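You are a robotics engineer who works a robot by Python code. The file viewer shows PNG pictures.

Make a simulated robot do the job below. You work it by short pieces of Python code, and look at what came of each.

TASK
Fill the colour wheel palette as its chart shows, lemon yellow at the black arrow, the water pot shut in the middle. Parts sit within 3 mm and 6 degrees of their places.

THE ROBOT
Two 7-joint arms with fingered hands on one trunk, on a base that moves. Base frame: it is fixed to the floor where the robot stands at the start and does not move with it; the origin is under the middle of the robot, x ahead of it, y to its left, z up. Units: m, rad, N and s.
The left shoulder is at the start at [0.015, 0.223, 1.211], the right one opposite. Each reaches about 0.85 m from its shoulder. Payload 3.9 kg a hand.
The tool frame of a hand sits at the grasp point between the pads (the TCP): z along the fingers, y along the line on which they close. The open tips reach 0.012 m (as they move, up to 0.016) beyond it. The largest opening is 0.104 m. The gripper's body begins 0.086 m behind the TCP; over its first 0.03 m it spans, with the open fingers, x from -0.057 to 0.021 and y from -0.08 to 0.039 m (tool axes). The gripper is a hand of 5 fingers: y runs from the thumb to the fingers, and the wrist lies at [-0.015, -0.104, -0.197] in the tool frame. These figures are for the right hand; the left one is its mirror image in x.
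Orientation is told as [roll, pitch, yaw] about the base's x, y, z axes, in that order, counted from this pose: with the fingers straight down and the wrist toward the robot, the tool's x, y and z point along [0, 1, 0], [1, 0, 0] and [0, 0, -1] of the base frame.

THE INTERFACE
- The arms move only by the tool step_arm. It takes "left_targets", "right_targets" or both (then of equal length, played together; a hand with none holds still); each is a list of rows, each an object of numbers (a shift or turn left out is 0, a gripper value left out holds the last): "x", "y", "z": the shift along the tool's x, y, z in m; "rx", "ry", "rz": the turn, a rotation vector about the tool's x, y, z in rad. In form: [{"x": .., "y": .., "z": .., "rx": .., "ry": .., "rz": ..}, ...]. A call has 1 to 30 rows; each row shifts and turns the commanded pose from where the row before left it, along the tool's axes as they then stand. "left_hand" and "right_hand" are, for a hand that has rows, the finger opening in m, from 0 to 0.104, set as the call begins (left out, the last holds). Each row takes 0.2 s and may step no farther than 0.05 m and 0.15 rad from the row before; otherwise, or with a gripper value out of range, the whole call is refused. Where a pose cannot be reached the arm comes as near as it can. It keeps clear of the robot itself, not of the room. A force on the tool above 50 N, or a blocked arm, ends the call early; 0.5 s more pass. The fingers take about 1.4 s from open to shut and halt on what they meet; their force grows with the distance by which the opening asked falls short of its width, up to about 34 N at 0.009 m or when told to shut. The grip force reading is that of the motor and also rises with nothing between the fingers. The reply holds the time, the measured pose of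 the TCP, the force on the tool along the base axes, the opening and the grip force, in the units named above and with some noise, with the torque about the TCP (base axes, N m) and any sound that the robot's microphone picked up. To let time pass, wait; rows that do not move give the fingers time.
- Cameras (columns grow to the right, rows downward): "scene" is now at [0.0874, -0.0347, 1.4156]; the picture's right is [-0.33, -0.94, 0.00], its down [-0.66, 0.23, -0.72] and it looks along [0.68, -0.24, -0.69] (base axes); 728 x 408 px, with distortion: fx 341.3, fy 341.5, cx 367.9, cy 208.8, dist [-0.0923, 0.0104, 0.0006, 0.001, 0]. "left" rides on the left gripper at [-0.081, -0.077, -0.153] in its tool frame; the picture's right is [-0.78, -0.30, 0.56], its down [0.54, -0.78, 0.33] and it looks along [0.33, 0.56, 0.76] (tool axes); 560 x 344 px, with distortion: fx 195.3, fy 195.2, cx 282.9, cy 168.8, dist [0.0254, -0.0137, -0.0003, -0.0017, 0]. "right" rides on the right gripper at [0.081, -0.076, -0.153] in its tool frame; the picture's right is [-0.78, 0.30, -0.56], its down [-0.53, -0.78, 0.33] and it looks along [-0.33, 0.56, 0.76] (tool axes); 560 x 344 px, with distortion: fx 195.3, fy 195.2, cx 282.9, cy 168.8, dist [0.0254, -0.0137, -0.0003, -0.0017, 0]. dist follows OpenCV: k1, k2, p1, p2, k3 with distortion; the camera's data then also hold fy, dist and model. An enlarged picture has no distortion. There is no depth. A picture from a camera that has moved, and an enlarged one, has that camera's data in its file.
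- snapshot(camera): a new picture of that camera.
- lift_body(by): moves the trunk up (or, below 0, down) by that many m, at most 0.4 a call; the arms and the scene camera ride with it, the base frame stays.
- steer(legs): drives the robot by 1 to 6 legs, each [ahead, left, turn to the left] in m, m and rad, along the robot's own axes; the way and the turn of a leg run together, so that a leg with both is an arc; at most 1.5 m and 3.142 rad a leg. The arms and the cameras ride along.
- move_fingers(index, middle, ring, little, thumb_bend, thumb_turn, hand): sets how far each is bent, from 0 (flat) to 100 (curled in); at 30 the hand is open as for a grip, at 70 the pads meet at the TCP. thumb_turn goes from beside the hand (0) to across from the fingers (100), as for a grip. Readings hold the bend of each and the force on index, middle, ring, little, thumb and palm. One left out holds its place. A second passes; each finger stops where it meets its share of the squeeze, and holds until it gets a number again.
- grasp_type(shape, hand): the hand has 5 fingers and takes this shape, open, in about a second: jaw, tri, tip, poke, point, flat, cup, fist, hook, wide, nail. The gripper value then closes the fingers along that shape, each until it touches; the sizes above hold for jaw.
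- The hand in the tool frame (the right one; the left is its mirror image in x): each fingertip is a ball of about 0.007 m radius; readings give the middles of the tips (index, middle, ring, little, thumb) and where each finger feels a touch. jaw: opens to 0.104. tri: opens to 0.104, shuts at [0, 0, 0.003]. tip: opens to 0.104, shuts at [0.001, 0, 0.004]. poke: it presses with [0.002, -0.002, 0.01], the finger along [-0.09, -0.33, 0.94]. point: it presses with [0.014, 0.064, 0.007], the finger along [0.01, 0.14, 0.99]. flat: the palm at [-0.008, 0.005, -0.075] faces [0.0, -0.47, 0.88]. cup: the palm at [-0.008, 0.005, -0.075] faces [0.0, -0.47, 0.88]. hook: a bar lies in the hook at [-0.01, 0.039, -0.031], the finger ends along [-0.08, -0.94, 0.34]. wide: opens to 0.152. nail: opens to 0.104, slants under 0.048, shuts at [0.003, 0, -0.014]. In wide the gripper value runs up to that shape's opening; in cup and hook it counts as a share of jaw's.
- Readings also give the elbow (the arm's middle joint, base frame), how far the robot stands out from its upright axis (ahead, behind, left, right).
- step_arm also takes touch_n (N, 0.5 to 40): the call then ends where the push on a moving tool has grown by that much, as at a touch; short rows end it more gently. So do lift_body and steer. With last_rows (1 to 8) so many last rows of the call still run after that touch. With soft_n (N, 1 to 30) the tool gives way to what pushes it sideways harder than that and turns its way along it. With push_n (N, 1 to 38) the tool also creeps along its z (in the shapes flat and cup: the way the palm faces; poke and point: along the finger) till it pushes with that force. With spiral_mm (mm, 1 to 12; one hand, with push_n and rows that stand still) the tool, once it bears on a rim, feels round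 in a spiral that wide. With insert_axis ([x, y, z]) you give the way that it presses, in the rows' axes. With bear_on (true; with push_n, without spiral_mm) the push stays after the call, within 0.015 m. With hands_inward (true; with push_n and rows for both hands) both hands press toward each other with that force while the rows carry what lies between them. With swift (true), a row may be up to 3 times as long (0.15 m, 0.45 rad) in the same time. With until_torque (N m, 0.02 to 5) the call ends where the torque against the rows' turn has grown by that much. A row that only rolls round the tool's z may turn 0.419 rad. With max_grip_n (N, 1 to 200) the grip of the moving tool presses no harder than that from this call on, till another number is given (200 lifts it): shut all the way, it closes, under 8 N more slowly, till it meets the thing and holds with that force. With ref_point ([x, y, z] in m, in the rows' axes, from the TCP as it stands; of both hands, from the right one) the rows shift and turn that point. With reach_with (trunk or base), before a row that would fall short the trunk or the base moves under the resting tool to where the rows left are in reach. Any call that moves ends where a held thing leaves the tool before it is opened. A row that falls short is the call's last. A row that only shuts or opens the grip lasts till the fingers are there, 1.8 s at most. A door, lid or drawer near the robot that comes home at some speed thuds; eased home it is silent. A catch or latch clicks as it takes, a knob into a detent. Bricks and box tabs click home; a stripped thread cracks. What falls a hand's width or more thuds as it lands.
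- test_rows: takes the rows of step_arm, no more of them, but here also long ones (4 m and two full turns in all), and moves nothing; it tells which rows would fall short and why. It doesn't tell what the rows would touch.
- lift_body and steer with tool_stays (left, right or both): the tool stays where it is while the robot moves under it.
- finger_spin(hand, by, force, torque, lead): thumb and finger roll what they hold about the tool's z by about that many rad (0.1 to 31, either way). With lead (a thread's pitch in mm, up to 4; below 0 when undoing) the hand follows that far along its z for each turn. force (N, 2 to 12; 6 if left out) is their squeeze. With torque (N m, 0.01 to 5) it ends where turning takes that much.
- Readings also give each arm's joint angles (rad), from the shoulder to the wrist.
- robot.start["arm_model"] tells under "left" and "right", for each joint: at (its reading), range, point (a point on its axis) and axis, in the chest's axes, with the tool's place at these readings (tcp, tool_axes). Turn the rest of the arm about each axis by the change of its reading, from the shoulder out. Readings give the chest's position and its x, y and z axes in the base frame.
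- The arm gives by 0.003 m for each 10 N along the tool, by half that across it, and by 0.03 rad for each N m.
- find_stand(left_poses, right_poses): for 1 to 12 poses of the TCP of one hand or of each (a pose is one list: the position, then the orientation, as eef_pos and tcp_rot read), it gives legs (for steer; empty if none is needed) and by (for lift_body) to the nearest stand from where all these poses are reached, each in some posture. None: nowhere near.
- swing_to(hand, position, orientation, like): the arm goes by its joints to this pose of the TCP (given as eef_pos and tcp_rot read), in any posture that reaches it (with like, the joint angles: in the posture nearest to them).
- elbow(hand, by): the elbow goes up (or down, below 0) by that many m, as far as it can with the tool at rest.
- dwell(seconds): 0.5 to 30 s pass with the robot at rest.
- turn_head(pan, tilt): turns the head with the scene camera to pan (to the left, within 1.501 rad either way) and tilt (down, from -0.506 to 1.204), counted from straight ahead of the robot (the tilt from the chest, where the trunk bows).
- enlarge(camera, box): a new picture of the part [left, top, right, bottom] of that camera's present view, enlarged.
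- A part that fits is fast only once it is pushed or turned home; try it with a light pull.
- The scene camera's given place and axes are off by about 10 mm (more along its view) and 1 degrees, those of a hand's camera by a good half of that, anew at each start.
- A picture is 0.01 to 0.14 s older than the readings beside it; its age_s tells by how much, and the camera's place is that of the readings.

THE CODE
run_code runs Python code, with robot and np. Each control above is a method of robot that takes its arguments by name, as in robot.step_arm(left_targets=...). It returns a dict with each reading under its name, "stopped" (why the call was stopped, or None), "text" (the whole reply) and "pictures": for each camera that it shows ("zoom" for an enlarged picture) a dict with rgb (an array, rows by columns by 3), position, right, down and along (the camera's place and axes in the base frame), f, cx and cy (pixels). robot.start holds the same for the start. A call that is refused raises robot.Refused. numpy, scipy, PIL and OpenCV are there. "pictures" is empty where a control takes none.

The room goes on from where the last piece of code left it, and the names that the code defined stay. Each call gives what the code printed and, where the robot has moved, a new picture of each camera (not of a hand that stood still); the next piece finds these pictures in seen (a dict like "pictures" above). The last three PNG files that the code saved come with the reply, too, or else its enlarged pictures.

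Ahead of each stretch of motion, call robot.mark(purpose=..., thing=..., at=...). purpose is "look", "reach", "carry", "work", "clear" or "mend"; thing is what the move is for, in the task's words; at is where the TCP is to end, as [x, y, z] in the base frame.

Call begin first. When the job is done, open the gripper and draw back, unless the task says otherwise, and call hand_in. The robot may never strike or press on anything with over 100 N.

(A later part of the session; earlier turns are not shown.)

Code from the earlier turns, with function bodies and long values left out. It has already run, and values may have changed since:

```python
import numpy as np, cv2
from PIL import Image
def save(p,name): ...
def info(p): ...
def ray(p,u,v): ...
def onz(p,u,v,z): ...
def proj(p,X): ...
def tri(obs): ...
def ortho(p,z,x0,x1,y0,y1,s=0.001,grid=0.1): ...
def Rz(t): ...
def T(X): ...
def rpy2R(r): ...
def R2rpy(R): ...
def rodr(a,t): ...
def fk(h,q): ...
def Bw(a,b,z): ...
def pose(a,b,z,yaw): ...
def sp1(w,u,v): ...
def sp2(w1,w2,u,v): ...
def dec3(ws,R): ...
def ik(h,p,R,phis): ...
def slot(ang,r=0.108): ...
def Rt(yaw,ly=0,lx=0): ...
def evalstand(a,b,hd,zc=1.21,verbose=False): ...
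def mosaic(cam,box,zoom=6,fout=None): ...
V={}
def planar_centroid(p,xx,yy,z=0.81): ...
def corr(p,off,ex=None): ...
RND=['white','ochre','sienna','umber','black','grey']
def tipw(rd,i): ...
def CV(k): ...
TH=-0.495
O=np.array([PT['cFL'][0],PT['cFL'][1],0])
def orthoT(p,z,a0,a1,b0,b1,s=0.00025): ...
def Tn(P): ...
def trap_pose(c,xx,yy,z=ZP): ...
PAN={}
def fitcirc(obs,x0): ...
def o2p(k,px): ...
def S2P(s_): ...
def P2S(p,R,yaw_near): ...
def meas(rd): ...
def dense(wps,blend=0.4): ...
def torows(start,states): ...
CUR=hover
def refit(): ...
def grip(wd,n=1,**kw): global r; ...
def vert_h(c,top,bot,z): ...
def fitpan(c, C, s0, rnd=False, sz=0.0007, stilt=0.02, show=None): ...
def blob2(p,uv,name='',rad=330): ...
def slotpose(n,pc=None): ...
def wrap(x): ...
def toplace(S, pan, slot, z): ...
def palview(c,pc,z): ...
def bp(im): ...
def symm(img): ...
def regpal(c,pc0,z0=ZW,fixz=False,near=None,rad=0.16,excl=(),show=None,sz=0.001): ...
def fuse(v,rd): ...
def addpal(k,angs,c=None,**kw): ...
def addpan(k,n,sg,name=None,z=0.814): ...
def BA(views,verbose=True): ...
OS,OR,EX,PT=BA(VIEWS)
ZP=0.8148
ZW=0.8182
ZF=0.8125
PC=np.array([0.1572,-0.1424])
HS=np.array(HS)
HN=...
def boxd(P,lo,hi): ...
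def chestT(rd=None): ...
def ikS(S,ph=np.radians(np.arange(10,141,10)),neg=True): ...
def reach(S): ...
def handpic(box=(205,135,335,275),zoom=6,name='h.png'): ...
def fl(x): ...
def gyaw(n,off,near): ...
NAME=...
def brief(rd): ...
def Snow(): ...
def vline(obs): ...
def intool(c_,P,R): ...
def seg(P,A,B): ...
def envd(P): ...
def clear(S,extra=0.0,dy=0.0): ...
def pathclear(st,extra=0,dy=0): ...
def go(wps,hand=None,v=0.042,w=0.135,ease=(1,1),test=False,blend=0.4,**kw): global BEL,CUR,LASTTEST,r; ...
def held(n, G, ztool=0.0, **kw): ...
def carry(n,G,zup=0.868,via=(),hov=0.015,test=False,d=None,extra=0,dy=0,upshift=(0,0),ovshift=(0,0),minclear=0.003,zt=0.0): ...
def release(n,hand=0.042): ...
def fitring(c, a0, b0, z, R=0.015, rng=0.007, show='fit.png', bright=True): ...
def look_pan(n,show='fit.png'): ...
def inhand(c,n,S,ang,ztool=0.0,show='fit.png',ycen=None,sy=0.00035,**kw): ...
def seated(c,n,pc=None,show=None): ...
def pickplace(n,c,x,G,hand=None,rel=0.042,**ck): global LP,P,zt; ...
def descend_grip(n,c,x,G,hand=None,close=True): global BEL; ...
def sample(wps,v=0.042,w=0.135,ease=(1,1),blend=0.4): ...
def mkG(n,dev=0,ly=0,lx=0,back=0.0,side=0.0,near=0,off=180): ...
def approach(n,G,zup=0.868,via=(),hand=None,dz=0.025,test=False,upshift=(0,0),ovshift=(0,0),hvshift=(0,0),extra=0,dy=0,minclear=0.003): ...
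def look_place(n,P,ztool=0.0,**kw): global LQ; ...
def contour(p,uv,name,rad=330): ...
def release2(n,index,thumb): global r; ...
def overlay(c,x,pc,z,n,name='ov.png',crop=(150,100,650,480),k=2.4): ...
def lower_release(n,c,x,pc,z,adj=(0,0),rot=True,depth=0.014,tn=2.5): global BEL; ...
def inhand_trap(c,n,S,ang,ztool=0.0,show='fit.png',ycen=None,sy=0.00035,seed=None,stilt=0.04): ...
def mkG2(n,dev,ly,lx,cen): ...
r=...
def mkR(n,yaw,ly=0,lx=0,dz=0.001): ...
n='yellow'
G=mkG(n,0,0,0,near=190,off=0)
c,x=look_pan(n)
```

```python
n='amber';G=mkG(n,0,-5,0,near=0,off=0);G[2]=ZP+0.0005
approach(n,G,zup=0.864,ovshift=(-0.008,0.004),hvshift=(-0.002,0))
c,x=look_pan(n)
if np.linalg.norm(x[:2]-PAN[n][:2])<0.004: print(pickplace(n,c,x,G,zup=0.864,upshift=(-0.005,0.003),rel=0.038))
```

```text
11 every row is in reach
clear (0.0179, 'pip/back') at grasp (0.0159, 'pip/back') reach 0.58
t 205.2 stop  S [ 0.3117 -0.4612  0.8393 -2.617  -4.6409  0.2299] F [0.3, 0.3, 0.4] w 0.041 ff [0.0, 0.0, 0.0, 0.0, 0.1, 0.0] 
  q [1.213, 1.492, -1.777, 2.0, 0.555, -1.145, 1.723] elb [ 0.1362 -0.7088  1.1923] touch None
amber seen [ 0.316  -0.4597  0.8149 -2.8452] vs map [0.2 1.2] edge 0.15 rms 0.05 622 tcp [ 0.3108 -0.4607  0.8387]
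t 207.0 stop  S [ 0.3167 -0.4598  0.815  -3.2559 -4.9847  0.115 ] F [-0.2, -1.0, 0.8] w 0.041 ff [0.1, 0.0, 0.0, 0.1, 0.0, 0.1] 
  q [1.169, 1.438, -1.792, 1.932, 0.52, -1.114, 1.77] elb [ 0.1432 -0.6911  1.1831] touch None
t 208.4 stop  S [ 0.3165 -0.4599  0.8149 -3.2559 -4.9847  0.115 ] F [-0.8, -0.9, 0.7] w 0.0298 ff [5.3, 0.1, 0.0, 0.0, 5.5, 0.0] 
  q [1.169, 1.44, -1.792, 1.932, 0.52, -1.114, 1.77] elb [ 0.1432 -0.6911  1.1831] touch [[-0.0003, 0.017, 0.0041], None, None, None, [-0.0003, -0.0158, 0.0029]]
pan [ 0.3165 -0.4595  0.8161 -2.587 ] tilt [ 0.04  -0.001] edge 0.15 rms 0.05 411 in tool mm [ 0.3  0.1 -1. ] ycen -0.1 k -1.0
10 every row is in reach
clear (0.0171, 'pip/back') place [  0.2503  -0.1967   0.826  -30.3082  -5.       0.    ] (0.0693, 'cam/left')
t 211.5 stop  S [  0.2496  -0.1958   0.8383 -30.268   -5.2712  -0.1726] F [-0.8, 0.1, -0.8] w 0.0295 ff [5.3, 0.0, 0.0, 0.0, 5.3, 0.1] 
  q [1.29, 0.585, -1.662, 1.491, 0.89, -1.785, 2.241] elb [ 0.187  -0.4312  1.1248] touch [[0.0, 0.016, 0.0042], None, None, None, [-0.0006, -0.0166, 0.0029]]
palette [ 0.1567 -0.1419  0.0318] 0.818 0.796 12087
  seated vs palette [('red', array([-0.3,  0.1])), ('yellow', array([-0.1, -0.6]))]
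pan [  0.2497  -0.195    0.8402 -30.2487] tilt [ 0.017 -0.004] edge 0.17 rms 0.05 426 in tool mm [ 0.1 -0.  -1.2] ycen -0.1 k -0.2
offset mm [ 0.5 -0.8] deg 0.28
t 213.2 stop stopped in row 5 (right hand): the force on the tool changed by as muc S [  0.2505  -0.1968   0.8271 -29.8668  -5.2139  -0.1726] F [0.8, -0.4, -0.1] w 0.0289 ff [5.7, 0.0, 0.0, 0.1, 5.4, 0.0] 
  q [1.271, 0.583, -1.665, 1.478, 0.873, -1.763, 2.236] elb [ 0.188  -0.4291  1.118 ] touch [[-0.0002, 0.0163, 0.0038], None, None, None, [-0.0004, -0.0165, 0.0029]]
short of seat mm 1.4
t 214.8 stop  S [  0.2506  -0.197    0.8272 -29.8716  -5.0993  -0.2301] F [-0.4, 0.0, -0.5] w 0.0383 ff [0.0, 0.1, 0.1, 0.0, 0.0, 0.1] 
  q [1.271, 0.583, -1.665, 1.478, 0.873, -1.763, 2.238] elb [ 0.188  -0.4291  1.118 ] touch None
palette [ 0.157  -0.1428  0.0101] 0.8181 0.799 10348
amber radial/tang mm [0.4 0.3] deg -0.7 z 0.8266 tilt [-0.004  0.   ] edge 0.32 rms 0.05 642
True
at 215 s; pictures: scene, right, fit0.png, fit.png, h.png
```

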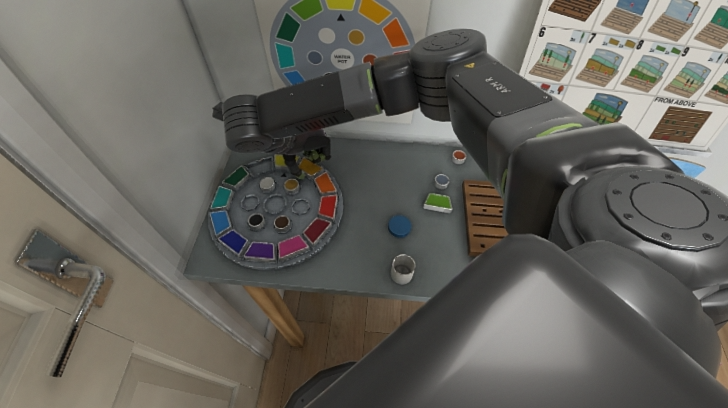

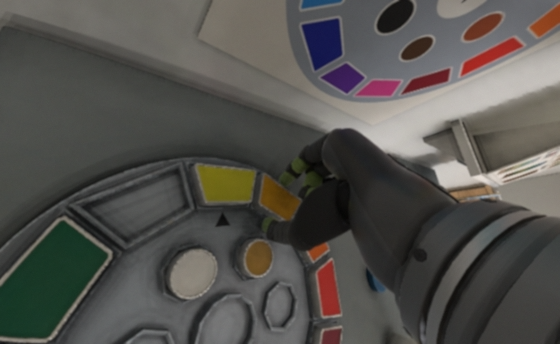

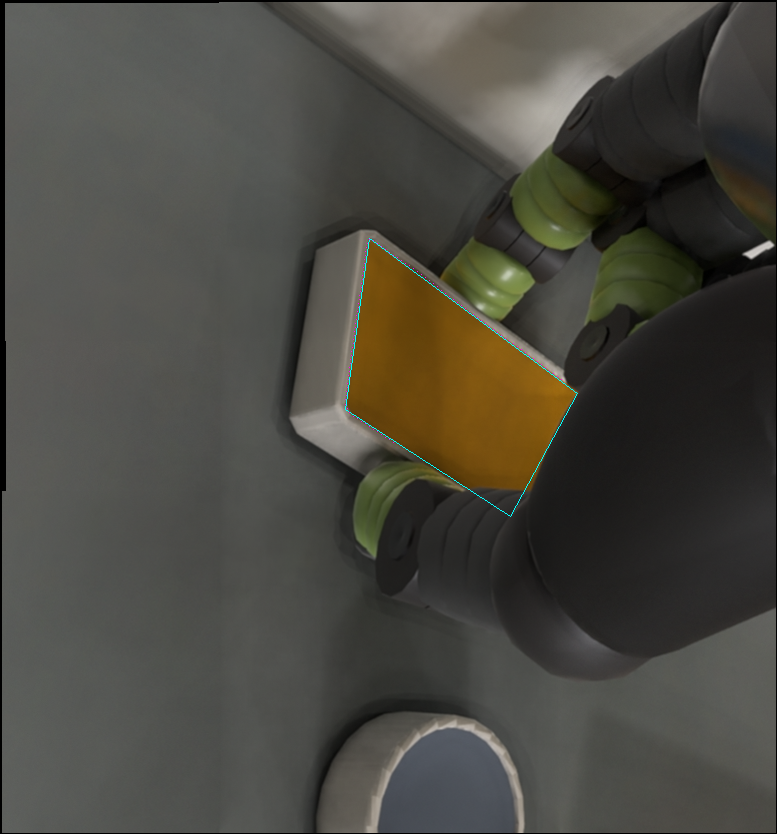

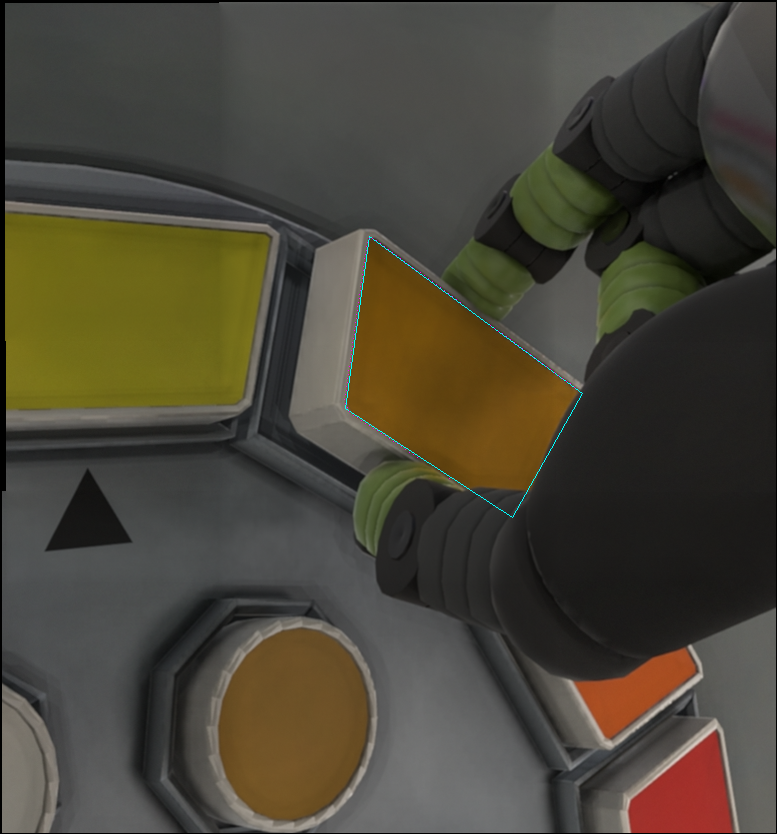

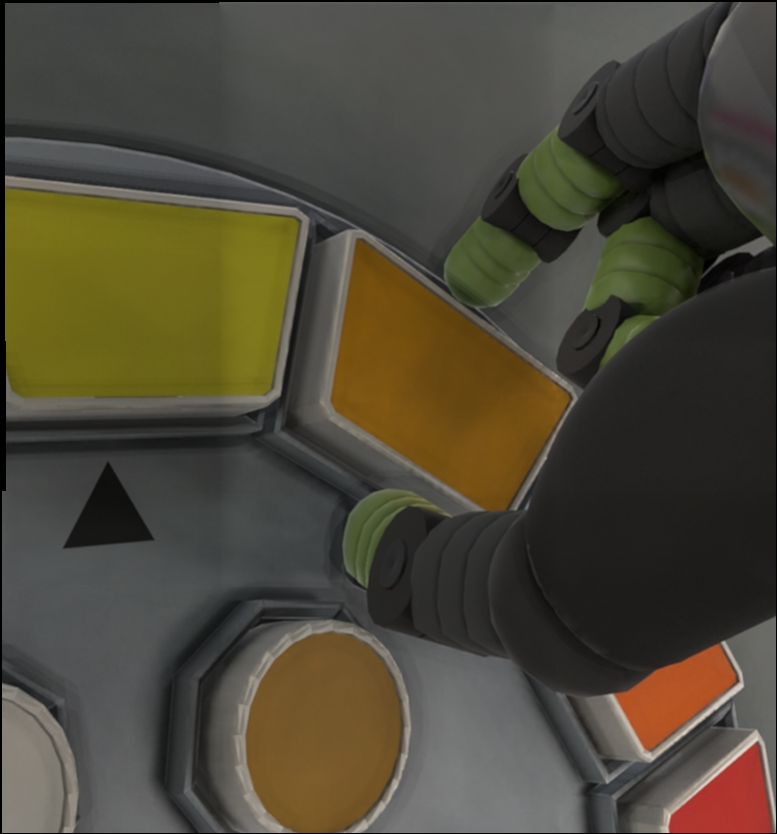

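```python
HS=np.r_[HS,[(-0.045,0.005,-0.07,.013),(-0.04,-0.02,-0.09,.018),(-0.044,-0.055,-0.112,.014)]];HN+=['palm4','palm5','palm6']
n='sienna';out=[]
for yaw in (-20,-10,0,10,20,30,40):
    for ly in (-20,-25,-30,-35):
        G_=mkR(n,yaw,ly,-1.5);cs_=[clear(G_+np.array([0,0,h,0,0,0]),-0.003) for h in (0,0.012,0.025)]
        out.append((min(cs_),yaw,ly,round(reach(G_),2)))
for o in sorted(out,reverse=True)[:14]: print(o)
for y in (150,165,180,195):
    P_=np.r_[slotpose(n)[:2],0.828,y,-30,-1.5];print(y,clear(P_),round(reach(P_),2),P_[:3]+Rt(*P_[3:])@HS[19,:3])
```

```text
((0.0117, 'palm5/shelf'), 20, -35, np.float64(0.57))
((0.0095, 'pip/back'), 10, -35, np.float64(0.62))
((0.0071, 'palm4/shelf'), 10, -30, np.float64(0.61))
((0.0046, 'pip/back'), 0, -30, np.float64(0.6))
((0.0046, 'pip/back'), 0, -35, np.float64(0.58))
((0.0026, 'palm6/shelf'), 30, -35, np.float64(0.54))
((0.0026, 'palm6/shelf'), 20, -30, np.float64(0.57))
((0.0017, 'palm4/shelf'), 0, -25, np.float64(0.64))
((0.0013, 'pip/back'), -10, -30, np.float64(0.51))
((0.0009, 'pip/back'), -10, -35, np.float64(0.47))
((-0.0008, 'palm5/shelf'), 10, -25, np.float64(0.6))
((-0.0014, 'k4/shelf'), -10, -25, np.float64(0.58))
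((-0.0037, 'mcp/back'), -20, -30, np.float64(0.44))
((-0.0046, 'k4/shelf'), -20, -25, np.float64(0.51))
150 (0.1117, 'cam/pot') 0.74 [ 0.1553 -0.3779  0.9325]
165 (0.0852, 'wrist/back') 0.89 [ 0.2029 -0.3721  0.9325]
180 (0.0597, 'wrist/back') 0.73 [ 0.2473 -0.3542  0.9325]
195 (0.0417, 'wrist/back') 0.52 [ 0.2856 -0.3255  0.9325]
at 215 s; pictures: none, as the robot has not moved
```

```python
out=[]
for yaw in (0,10,15,20,25,30,40):
    for ly in (-25,-30,-35,-40):
        G_=mkR(n,yaw,ly,-1.5);xd=np.array([-np.sin(np.radians(yaw)),np.cos(np.radians(yaw)),0])
        cs_=[clear(G_+np.r_[xd*h*0.9+np.array([0,0,h]),0,0,0],-0.003) for h in (0,0.012,0.025)]
        out.append((min(cs_),yaw,ly,round(reach(G_),2)))
for o in sorted(out,reverse=True)[:12]: print(o)
```

```text
((0.0178, 'dip/back'), 25, -40, np.float64(0.56))
((0.0157, 'dip/back'), 20, -40, np.float64(0.59))
((0.0138, 'palm6/shelf'), 30, -40, np.float64(0.54))
((0.0133, 'palm6/shelf'), 20, -35, np.float64(0.57))
((0.0129, 'pip/back'), 15, -40, np.float64(0.61))
((0.0123, 'pip/back'), 15, -35, np.float64(0.6))
((0.0099, 'pip/back'), 10, -40, np.float64(0.64))
((0.0095, 'pip/back'), 10, -35, np.float64(0.62))
((0.009, 'pip/back'), 10, -30, np.float64(0.61))
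((0.0082, 'palm6/shelf'), 25, -35, np.float64(0.56))
((0.0078, 'palm6/shelf'), 15, -30, np.float64(0.59))
((0.0046, 'pip/back'), 0, -25, np.float64(0.64))
at 215 s; pictures: none, as the robot has not moved
```

```python
G=mkR(n,17,-35,-1.5,dz=0.0003);xd=np.array([-np.sin(np.radians(17)),np.cos(np.radians(17)),0])
def along(G,h,k=0.8): return G+np.r_[xd*h*k+np.array([0,0,h]),0,0,0]
up=Snow();up[2]=0.864;ov=along(G,0.047,1.2);hv=along(G,0.024)
st=go([up,ov,hv],test=True);pcl=pathclear(st,-0.002);print(pcl,clear(G,-0.002));assert pcl[0]>0.008 and LASTTEST.startswith('every')
robot.mark(purpose='reach',thing=NAME[n],at=fl(Bw(*G[:3])));go([up,ov,hv])
c=handpic(name=None);cw=handpic((120,100,400,344),3)
o=T(c['position']);A=[];b=[]
for m_,cc in (('sienna',c),('grey',cw),('lgreen',cw)):
    try:
        if m_ in RND: xx,q=fitring(cc,*PAN[m_][:2],ZP,show='fit.png' if m_==n else None)
        else: xx,q,_=fitpan(cc,contour(cc,proj(cc,Bw(*PAN[m_][:2],ZP))[0],m_),[*PAN[m_][:2],ZP,PAN[m_][2]],sz=1e-5,stilt=0.002)
        sl=(xx[:2]-o[:2])/(o[2]-ZP);print(m_,((xx[:2]-PAN[m_][:2])*1e3).round(1),q,sl)
        A+=[[1,0,sl[0]],[0,1,sl[1]]];b+=list(PAN[m_][:2]-xx[:2])
    except Exception as e: print(m_,'failed',repr(e))
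A=np.array(A+[[0,0,0.3]]);b=np.array(b+[0]);dl=np.linalg.lstsq(A,b,rcond=None)[0];print('hand true - read',dl,A@dl-b,T(c['tcp']),hv)
```

```text
12 every row is in reach
(0.0186, 'pip/back') (0.013, 'pip/back')
t 218.4 stop  S [  0.3233  -0.5031   0.8394  16.9592 -34.9997  -1.3989] F [0.1, 0.0, -0.1] w 0.0386 ff [0.1, 0.1, 0.0, 0.1, 0.0, 0.0] 
  q [1.309, 1.408, -1.974, 1.995, 0.342, -1.368, 1.328] elb [ 0.1519 -0.6845  1.1828] touch None
sienna [-1.1  2.5] 37.119876745975375 [ 1.2538 -1.3533]
grey [-0.6  2.5] 48.28332331730769 [ 0.5588 -0.9587]
lgreen [0.1 2.4] 4.1002440319605685e-05 [ 0.0478 -0.8726]
hand true - read [ 0.0001 -0.0017  0.0007] [-0.0001 -0.0002 -0.0001  0.0001  0.0002  0.0001  0.0002] [ 0.3237 -0.5031  0.84  ] [  0.3235  -0.5036   0.8384  17.     -35.      -1.5   ]
at 218 s; pictures: scene, right, h.png, fit.png
```

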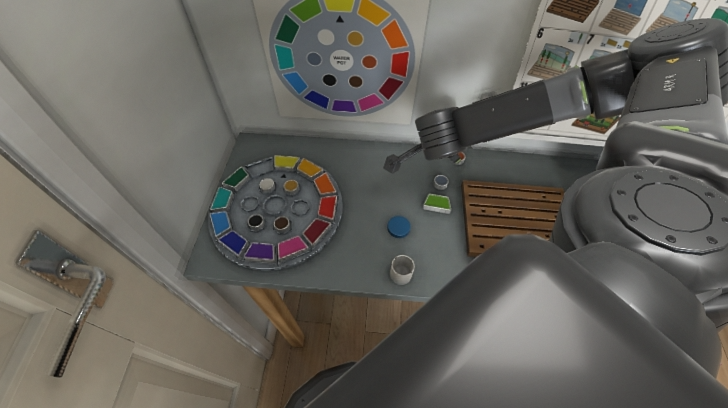

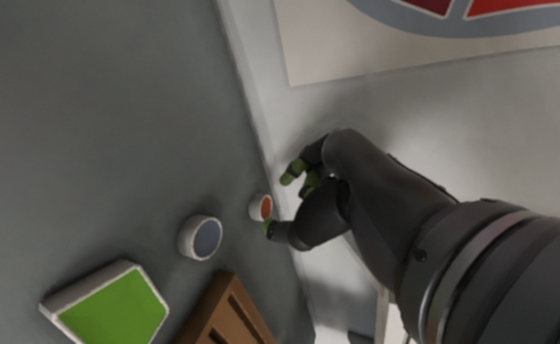

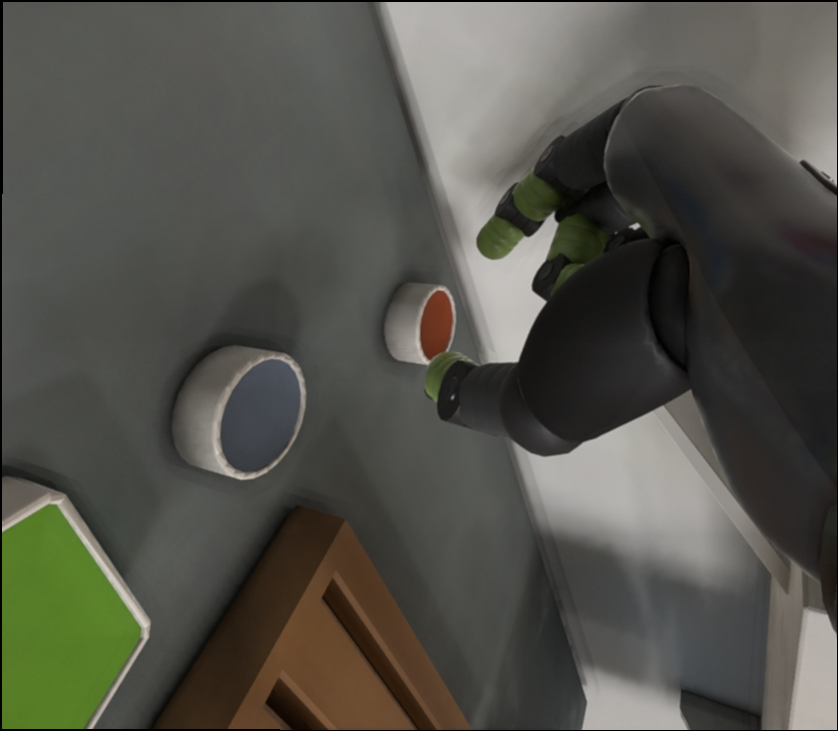

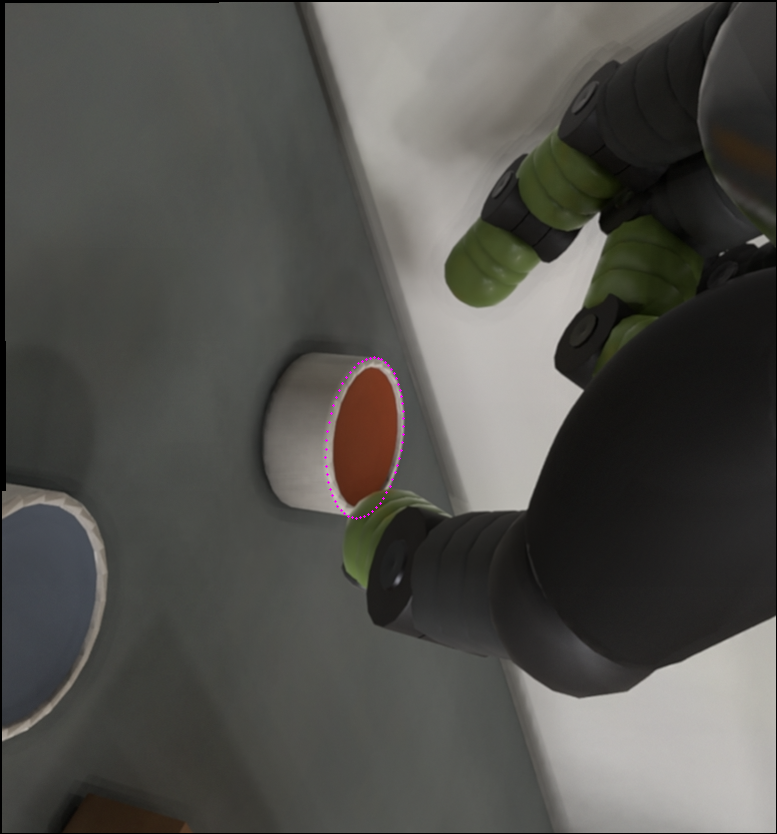

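```python
BEL=T(c['tcp'])+dl
go([along(G,0.016),G],v=0.008,touch_n=3)
if not r['stopped'] and max(r['right_finger forces'])<0.6:
    grip(0.0,max_grip_n=6);print(r['right_fingertips'])
    c=handpic(name=None);t=T(c['tcp']);R=Rz(-TH)@c['R']
    x=inhand(c,n,None,0,ztool=G[2]-ZP);zt=t[2]-x[2];print(zt,G[2]-ZP,x[:2]-t[:2],PAN[n][:2]-G[:2])
```

```text
t 220.4 stop  S [  0.3277  -0.52     0.8126  16.9592 -34.9997  -1.3989] F [0.5, 0.9, 0.0] w 0.0386 ff [0.1, 0.0, 0.0, 0.0, 0.0, 0.0] 
  q [1.244, 1.4, -1.997, 1.927, 0.291, -1.293, 1.386] elb [ 0.1485 -0.682   1.1789] touch None
t 221.8 stop  S [  0.3274  -0.52     0.8131  17.0042 -34.8286  -1.3262] F [0.3, 0.6, 0.0] w 0.0252 ff [5.5, 0.0, 0.0, 0.0, 5.6, 0.0] 
  q [1.246, 1.401, -1.997, 1.929, 0.291, -1.293, 1.384] elb [ 0.1504 -0.6828  1.1763] touch [[-0.0006, 0.0155, 0.0037], None, None, None, [-0.0005, -0.0152, 0.0029]]
[[-0.0001, 0.0191, 0.0043], [-0.0085, -0.003, -0.0525], [-0.0247, -0.0067, -0.0597], [-0.0359, -0.0068, -0.0654], [-0.0003, -0.0204, 0.0036]]
round [ 0.3289 -0.5244  0.8147] score 34.4 in tool mm [-4.2 -0.1  0.7] ycen -0.3 k -1.5
-0.0018563961184470124 -0.00035206317116809327 [ 0.001  -0.0038] [ 0.0007 -0.0019]
at 222 s; pictures: scene, right, fit.png
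```

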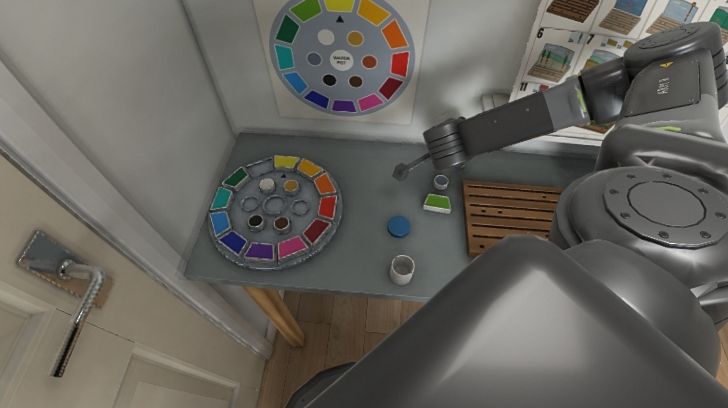

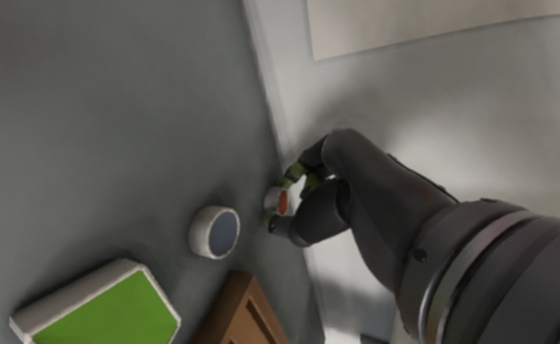

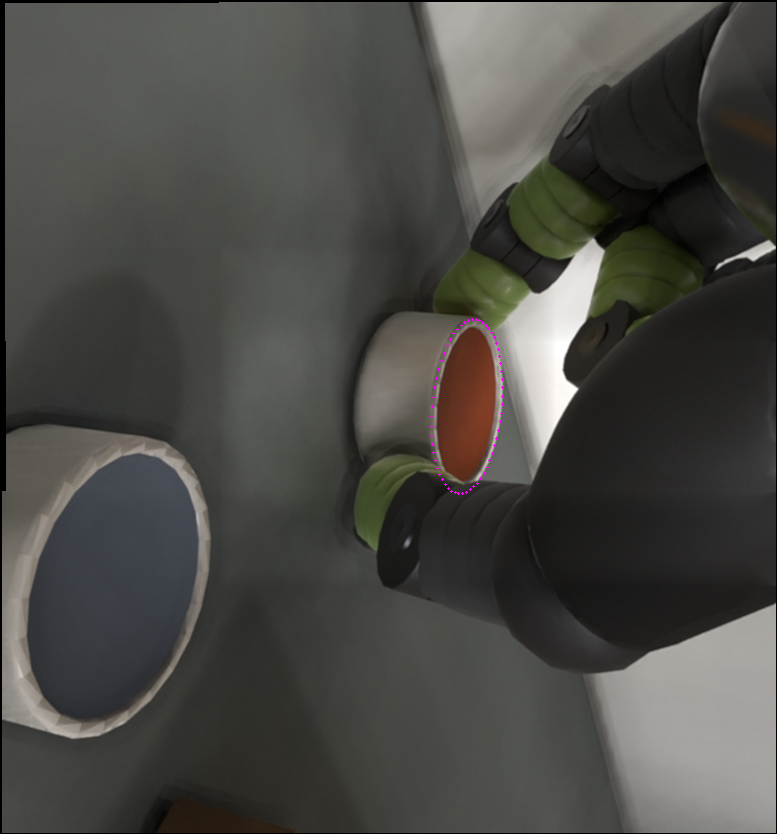

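```python
PAN[n]=np.r_[BEL[:2]+x[:2]-t[:2],0];sp=slotpose(n);d=176-G[3]
P=np.r_[sp[:2]+Rz(np.radians(d))[:2,:2]@(G[:2]-PAN[n][:2]),ZF+0.014+zt+0.0005,176,G[4:6]]
w1=along(G,0.022,0.7);w2=along(G,0.05,1.5);w2[0]-=0.02;w2[3]+=10;ov=P.copy();ov[2]=0.865;hv=P.copy();hv[2]+=0.016
st=go([w1,w2,ov,hv],test=True);pcl=pathclear(st,-0.006);print(pcl,clear(P));assert pcl[0]>0.008 and LASTTEST.startswith('every')
robot.mark(purpose='carry',thing=NAME[n],at=fl(Bw(*P[:3])));go([w1,w2,ov,hv])
LP=look_place(n,P,ztool=zt);print(LQ)
V['sx']=mosaic('scene',[245,165,365,233],zoom=6);save(V['sx'],'sx.png')
```

```text
25 every row is in reach
(0.0169, 'pip/back') (0.0673, 'wrist/back')
t 229.3 stop  S [  0.1553  -0.1978   0.839  175.8805 -35.0005  -1.329 ] F [0.5, 0.5, 0.3] w 0.0233 ff [5.2, 0.0, 0.0, 0.0, 5.2, 0.0] 
  q [0.75, 0.955, -1.014, 1.578, 1.991, -1.138, -2.255] elb [ 0.1622 -0.5869  1.0637] touch [[-0.0006, 0.0137, 0.0061], None, None, None, [-0.0007, -0.0151, 0.004]]
palette [ 0.1566 -0.1439  0.0661] 0.8177 0.403 9825
  seated vs palette [('crim', array([-1.6,  0.6])), ('red', array([-0.5,  0.9])), ('pink', array([-1. ,  0.9])), ('orange', array([-0.2,  0.9])), ('amber', array([0.9, 1.2]))]
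round [ 0.1574 -0.1934  0.8408] score 18.0 in tool mm [-3.8 -0.9  0.5] ycen -0.9 k 0.1
offset mm [-0.7 -2.5] deg 0
False
at 229 s; pictures: scene, right, fit.png, sx.png
```

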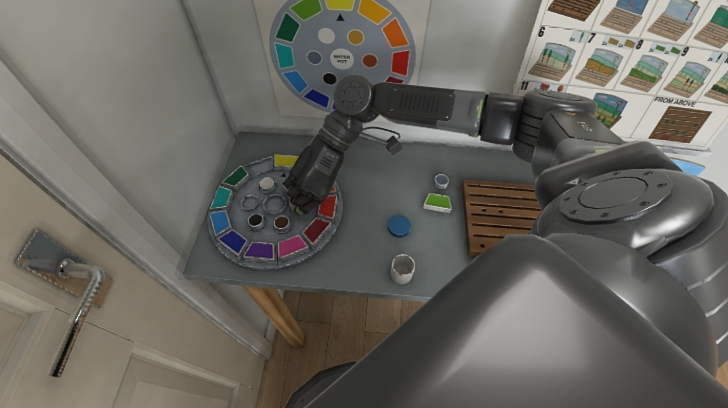

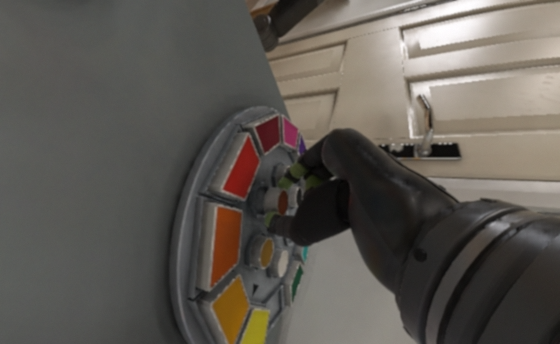

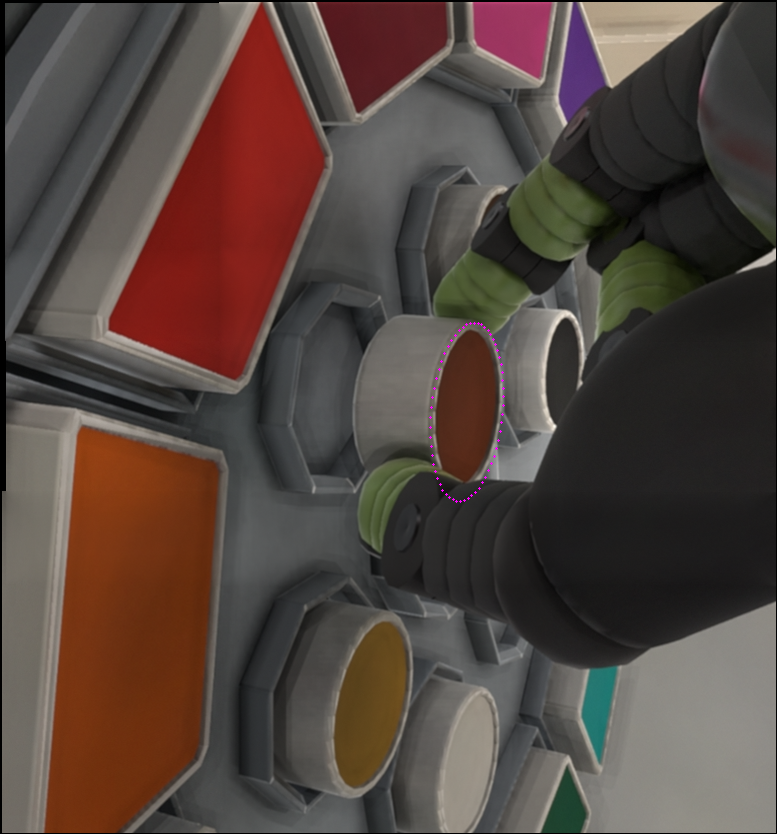

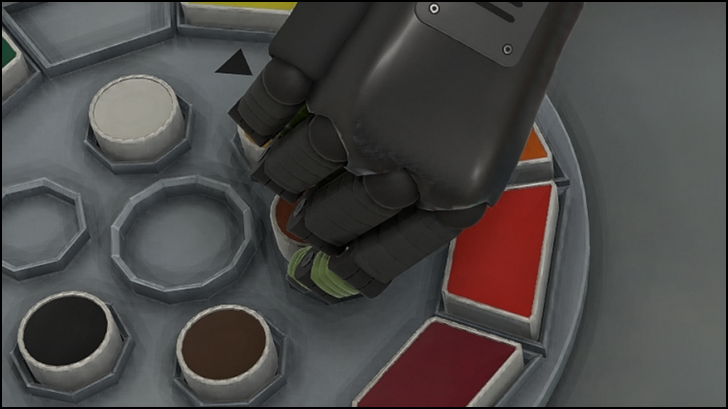

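```python
import inspect
print(Snow(), CUR, BEL)
print(PAN)
```

```text
[  0.1568  -0.1983   0.8411 175.8805 -35.0005  -1.329 ] [  0.1568  -0.1983   0.8411 176.     -35.      -1.5   ] [ 0.1568 -0.1983  0.8411]
{'yellow': array([   0.0484,   -0.3329, -163.6027]), 'amber': array([ 0.316 , -0.4602, -2.587 ]), 'orange': array([   0.3349,   -0.05  , -168.7345]), 'red': array([ 0.038 , -0.4871, 10.9284]), 'crim': array([   0.2013,   -0.3926, -175.5383]), 'pink': array([   0.3391,   -0.1383, -169.1212]), 'purple': array([   0.3291,   -0.2564, -166.8986]), 'blue': array([   0.1473,   -0.321 , -177.783 ]), 'lblue': array([  0.3244,  -0.3828, 155.5643]), 'teal': array([ 0.0932, -0.3221, -0.175 ]), 'dgreen': array([   0.1282,   -0.461 , -112.6859]), 'lgreen': array([  0.1984,  -0.4719, 173.1843]), 'white': array([ 0.1968, -0.331 ,  0.    ]), 'ochre': array([ 0.2527, -0.3712,  0.    ]), 'sienna': array([ 0.3302, -0.5257,  0.    ]), 'umber': array([ 0.2582, -0.4232,  0.    ]), 'black': array([ 0.2567, -0.3151,  0.    ]), 'grey': array([ 0.2543, -0.4814,  0.    ])}
at 229 s; pictures: none, as the robot has not moved
```

```python
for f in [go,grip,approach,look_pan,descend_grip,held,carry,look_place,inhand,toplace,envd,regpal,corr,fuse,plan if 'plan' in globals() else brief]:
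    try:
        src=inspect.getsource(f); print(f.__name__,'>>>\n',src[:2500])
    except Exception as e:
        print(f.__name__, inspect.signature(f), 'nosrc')
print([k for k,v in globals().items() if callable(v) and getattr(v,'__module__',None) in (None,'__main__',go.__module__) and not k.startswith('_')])
c=handpic(); print(c['rgb'].shape)
```

```text
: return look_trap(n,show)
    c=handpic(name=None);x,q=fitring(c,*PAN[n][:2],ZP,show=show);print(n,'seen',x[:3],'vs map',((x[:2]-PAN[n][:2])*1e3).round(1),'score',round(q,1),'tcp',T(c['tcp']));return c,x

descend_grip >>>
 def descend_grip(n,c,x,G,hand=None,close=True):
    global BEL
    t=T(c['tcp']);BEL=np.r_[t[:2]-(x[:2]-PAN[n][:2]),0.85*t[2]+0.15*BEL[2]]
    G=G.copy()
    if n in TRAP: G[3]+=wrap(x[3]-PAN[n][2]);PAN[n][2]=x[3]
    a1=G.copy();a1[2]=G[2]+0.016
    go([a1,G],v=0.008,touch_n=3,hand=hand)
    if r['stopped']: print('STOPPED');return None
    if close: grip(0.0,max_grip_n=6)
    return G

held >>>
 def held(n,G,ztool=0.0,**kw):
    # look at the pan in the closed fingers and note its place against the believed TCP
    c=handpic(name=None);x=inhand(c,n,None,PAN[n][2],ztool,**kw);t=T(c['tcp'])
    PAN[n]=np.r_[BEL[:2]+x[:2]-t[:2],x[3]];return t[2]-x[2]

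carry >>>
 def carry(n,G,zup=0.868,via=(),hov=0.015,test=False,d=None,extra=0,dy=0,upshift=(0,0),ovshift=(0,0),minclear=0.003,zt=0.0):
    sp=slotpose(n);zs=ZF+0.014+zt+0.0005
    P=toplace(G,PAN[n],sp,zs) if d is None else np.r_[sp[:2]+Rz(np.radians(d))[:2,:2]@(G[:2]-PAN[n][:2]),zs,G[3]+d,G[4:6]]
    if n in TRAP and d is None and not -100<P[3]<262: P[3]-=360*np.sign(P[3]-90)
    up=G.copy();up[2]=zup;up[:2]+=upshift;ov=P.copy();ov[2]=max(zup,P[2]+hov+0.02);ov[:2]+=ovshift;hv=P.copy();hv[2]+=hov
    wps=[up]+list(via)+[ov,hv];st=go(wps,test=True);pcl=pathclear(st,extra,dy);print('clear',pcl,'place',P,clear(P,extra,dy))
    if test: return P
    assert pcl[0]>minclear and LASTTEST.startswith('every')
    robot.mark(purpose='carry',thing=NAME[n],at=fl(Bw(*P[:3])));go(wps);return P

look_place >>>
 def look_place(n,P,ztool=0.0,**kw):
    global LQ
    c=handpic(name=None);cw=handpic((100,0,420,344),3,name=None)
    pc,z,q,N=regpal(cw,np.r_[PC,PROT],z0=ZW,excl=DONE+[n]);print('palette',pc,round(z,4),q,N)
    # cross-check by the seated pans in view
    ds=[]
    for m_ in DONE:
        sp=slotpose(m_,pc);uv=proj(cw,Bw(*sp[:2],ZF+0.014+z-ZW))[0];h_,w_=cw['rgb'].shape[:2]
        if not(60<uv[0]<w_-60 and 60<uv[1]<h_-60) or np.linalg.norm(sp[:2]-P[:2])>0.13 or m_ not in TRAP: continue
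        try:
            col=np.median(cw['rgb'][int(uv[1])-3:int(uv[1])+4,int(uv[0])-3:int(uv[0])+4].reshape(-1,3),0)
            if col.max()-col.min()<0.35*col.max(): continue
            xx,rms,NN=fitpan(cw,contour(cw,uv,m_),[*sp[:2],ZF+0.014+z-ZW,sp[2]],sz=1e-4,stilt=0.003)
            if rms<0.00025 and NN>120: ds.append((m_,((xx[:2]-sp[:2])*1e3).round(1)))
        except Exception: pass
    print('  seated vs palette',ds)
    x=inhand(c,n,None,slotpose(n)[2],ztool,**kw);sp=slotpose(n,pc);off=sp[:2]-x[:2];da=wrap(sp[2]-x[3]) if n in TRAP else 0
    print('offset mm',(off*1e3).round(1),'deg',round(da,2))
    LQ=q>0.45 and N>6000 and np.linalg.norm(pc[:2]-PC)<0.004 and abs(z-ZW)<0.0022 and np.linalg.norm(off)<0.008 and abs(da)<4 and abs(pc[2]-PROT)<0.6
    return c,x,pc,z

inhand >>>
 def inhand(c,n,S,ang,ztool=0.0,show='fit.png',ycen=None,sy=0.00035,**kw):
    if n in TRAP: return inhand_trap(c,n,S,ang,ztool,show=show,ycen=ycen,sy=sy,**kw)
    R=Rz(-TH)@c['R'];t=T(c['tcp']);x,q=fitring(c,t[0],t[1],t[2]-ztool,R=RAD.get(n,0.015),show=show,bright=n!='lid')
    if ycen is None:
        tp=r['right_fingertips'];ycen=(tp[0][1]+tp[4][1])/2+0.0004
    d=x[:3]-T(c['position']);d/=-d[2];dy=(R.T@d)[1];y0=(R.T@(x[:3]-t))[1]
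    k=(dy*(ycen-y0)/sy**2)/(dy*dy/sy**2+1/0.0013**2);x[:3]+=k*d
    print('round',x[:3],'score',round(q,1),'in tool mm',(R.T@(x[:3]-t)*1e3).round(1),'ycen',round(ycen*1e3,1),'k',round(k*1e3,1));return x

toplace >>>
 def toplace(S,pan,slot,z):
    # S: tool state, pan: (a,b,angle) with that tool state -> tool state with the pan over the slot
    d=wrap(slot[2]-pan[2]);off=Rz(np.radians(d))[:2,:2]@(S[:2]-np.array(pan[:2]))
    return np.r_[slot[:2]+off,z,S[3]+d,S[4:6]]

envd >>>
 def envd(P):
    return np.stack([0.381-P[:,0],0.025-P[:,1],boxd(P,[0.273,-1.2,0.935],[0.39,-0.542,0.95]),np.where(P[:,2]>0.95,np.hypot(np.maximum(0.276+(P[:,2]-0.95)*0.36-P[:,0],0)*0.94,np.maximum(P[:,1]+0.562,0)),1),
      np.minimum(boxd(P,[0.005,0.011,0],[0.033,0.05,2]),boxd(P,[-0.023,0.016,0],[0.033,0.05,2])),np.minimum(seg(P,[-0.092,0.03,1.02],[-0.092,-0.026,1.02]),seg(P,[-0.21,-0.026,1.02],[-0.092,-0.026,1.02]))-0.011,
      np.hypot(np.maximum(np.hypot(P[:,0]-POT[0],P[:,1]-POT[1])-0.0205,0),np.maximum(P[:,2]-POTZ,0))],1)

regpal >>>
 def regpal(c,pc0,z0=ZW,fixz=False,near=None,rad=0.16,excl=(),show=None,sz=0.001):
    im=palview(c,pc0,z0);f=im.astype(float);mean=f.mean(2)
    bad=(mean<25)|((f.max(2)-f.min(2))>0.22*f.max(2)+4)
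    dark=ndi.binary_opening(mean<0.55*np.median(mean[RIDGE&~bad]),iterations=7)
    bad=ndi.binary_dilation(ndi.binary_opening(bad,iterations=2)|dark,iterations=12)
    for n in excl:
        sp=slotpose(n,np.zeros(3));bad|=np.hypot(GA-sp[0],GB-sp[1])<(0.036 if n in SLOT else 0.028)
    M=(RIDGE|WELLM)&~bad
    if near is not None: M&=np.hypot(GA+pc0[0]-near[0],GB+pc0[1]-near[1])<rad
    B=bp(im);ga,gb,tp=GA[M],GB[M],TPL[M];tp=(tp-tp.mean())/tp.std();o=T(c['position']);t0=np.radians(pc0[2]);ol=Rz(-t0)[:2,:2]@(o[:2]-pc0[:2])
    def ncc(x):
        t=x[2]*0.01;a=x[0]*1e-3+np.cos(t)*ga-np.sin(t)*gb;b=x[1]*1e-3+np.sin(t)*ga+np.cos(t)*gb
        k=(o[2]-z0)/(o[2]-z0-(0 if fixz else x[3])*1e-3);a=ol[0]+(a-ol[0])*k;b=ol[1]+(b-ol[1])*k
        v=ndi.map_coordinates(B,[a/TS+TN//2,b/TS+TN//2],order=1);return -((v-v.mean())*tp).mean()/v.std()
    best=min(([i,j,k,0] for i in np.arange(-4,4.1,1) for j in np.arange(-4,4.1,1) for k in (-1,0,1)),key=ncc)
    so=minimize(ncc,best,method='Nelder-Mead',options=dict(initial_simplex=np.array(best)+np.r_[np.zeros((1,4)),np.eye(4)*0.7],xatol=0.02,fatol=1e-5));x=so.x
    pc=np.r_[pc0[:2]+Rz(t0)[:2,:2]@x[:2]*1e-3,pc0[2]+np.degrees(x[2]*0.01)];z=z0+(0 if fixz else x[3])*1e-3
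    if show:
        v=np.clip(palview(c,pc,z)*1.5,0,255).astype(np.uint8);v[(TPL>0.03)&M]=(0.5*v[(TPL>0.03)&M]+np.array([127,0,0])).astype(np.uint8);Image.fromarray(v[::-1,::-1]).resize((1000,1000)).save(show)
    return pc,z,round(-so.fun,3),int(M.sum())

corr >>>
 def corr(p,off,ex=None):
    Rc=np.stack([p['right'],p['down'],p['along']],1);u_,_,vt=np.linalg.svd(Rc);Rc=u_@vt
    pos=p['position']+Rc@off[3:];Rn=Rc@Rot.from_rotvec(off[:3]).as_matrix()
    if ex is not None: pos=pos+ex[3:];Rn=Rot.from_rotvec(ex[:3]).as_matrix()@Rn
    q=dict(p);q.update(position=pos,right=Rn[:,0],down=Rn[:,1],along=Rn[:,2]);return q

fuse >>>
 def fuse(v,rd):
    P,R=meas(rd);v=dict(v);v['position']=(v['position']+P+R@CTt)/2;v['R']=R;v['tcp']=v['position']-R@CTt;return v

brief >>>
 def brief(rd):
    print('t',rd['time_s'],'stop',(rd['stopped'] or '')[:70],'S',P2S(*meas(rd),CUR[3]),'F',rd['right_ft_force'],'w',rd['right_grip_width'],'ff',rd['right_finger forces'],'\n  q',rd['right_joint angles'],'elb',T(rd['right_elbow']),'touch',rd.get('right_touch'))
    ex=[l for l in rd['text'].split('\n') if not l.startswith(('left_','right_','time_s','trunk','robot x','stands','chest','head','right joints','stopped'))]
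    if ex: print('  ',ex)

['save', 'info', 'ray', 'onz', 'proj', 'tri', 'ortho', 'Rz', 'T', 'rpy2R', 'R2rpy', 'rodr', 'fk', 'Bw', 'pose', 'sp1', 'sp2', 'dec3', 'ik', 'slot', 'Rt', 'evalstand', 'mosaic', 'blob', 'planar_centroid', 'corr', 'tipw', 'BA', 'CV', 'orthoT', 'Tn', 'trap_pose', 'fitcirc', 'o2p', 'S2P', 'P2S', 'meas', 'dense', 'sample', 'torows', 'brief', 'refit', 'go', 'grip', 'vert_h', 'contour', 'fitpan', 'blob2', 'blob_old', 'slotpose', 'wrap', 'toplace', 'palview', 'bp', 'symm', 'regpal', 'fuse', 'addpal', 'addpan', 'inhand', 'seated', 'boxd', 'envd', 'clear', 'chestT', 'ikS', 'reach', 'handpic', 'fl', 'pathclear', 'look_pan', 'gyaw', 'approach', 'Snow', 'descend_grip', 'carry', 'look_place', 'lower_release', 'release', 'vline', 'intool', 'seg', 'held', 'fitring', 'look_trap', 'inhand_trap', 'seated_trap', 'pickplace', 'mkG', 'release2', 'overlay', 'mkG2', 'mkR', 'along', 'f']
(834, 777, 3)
at 229 s; pictures: h.png
```

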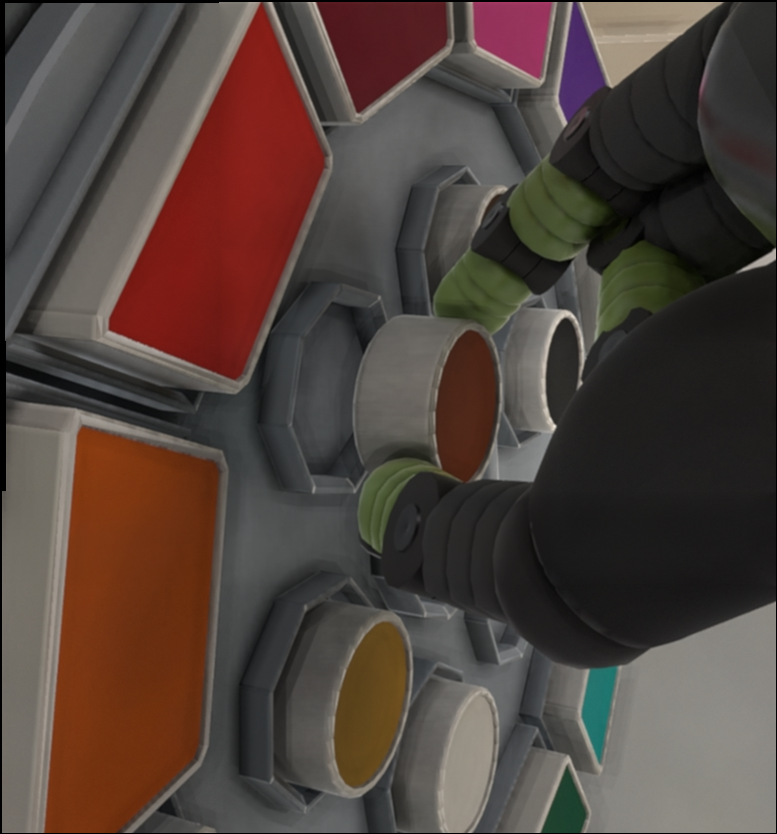

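```python
cs0=corr(robot.snapshot(camera='scene')['pictures']['scene'],OS)
uv=proj(cs0,Bw(0.157,-0.18,0.83))[0];print(uv)
cs=corr(mosaic('scene',[uv[0]-70,uv[1]-50,uv[0]+70,uv[1]+50],6),OS)
im=cs['rgb'].copy();th=np.linspace(0,2*np.pi,60,endpoint=False);U=np.stack([np.cos(th),np.sin(th)],1)
def ring(im,c,x,R,col=(255,0,255)):
    uv=proj(c,np.c_[np.array(x[:2])+R*U,np.full(len(U),x[2])]@Rz(TH).T+O)
    for q in uv: cv2.circle(im,tuple(int(round(v)) for v in q),1,col,-1)
c,x,pc,z=LP
sh=np.r_[PC-pc[:2],ZW-z];ring(im,cs,x[:3]+sh,0.015)
for m_ in ['ochre','umber','black','white']: ring(im,cs,np.r_[slotpose(m_)[:2],ZF+0.014],0.015,(0,255,0))
Image.fromarray(im).save('s.png');print(im.shape,x[:3]+sh)
```

```text
[292.0405 202.2381]
(600, 840, 3) [ 0.1579 -0.1919  0.8414]
at 229 s; pictures: s.png
```

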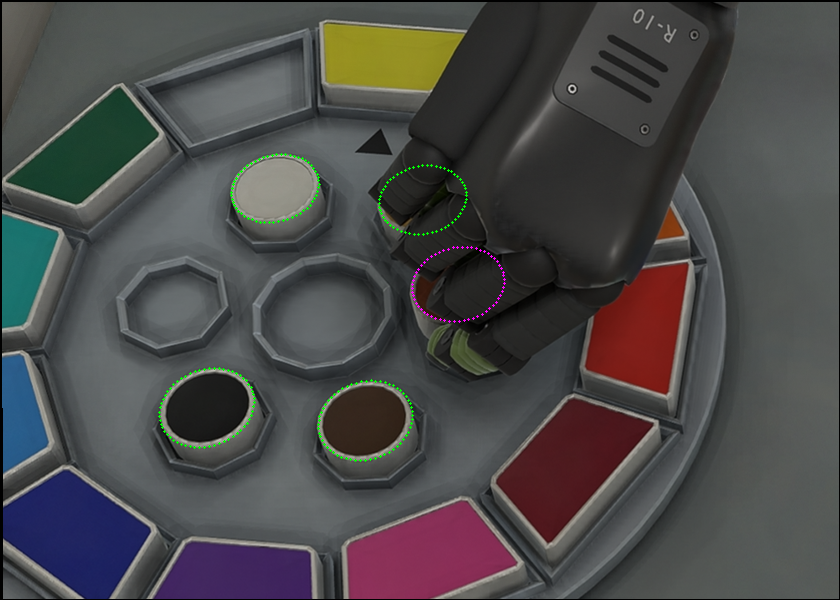

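```python
k=5;crop=(300,230,500,470)
im=cv2.resize(np.clip(cs['rgb'][crop[1]:crop[3],crop[0]:crop[2]]*1.5,0,255).astype(np.uint8),None,fx=k,fy=k,interpolation=cv2.INTER_CUBIC)
def ringz(im,c,x,R,crop,k,col=(255,0,255)):
    uv=(proj(c,np.c_[np.array(x[:2])+R*U,np.full(len(U),x[2])]@Rz(TH).T+O)-np.array(crop[:2])+0.5)*k-0.5
    for q in uv: cv2.circle(im,tuple(int(round(v)) for v in q),1,col,-1)
ringz(im,cs,x[:3]+sh,0.015,crop,k);ringz(im,cs,x[:3]+sh-np.array([0,0,0.014]),0.015,crop,k,(255,255,0));ringz(im,cs,np.r_[slotpose('umber')[:2],ZF+0.014],0.015,crop,k,(0,255,0))
Image.fromarray(im).save('s.png')
print(proj(cs,Bw(0.158,-0.192,0.84))-proj(cs,Bw(0.158,-0.193,0.84)))
```

```text
[[-3.0005 -0.2329]]
at 229 s; pictures: s.png
```

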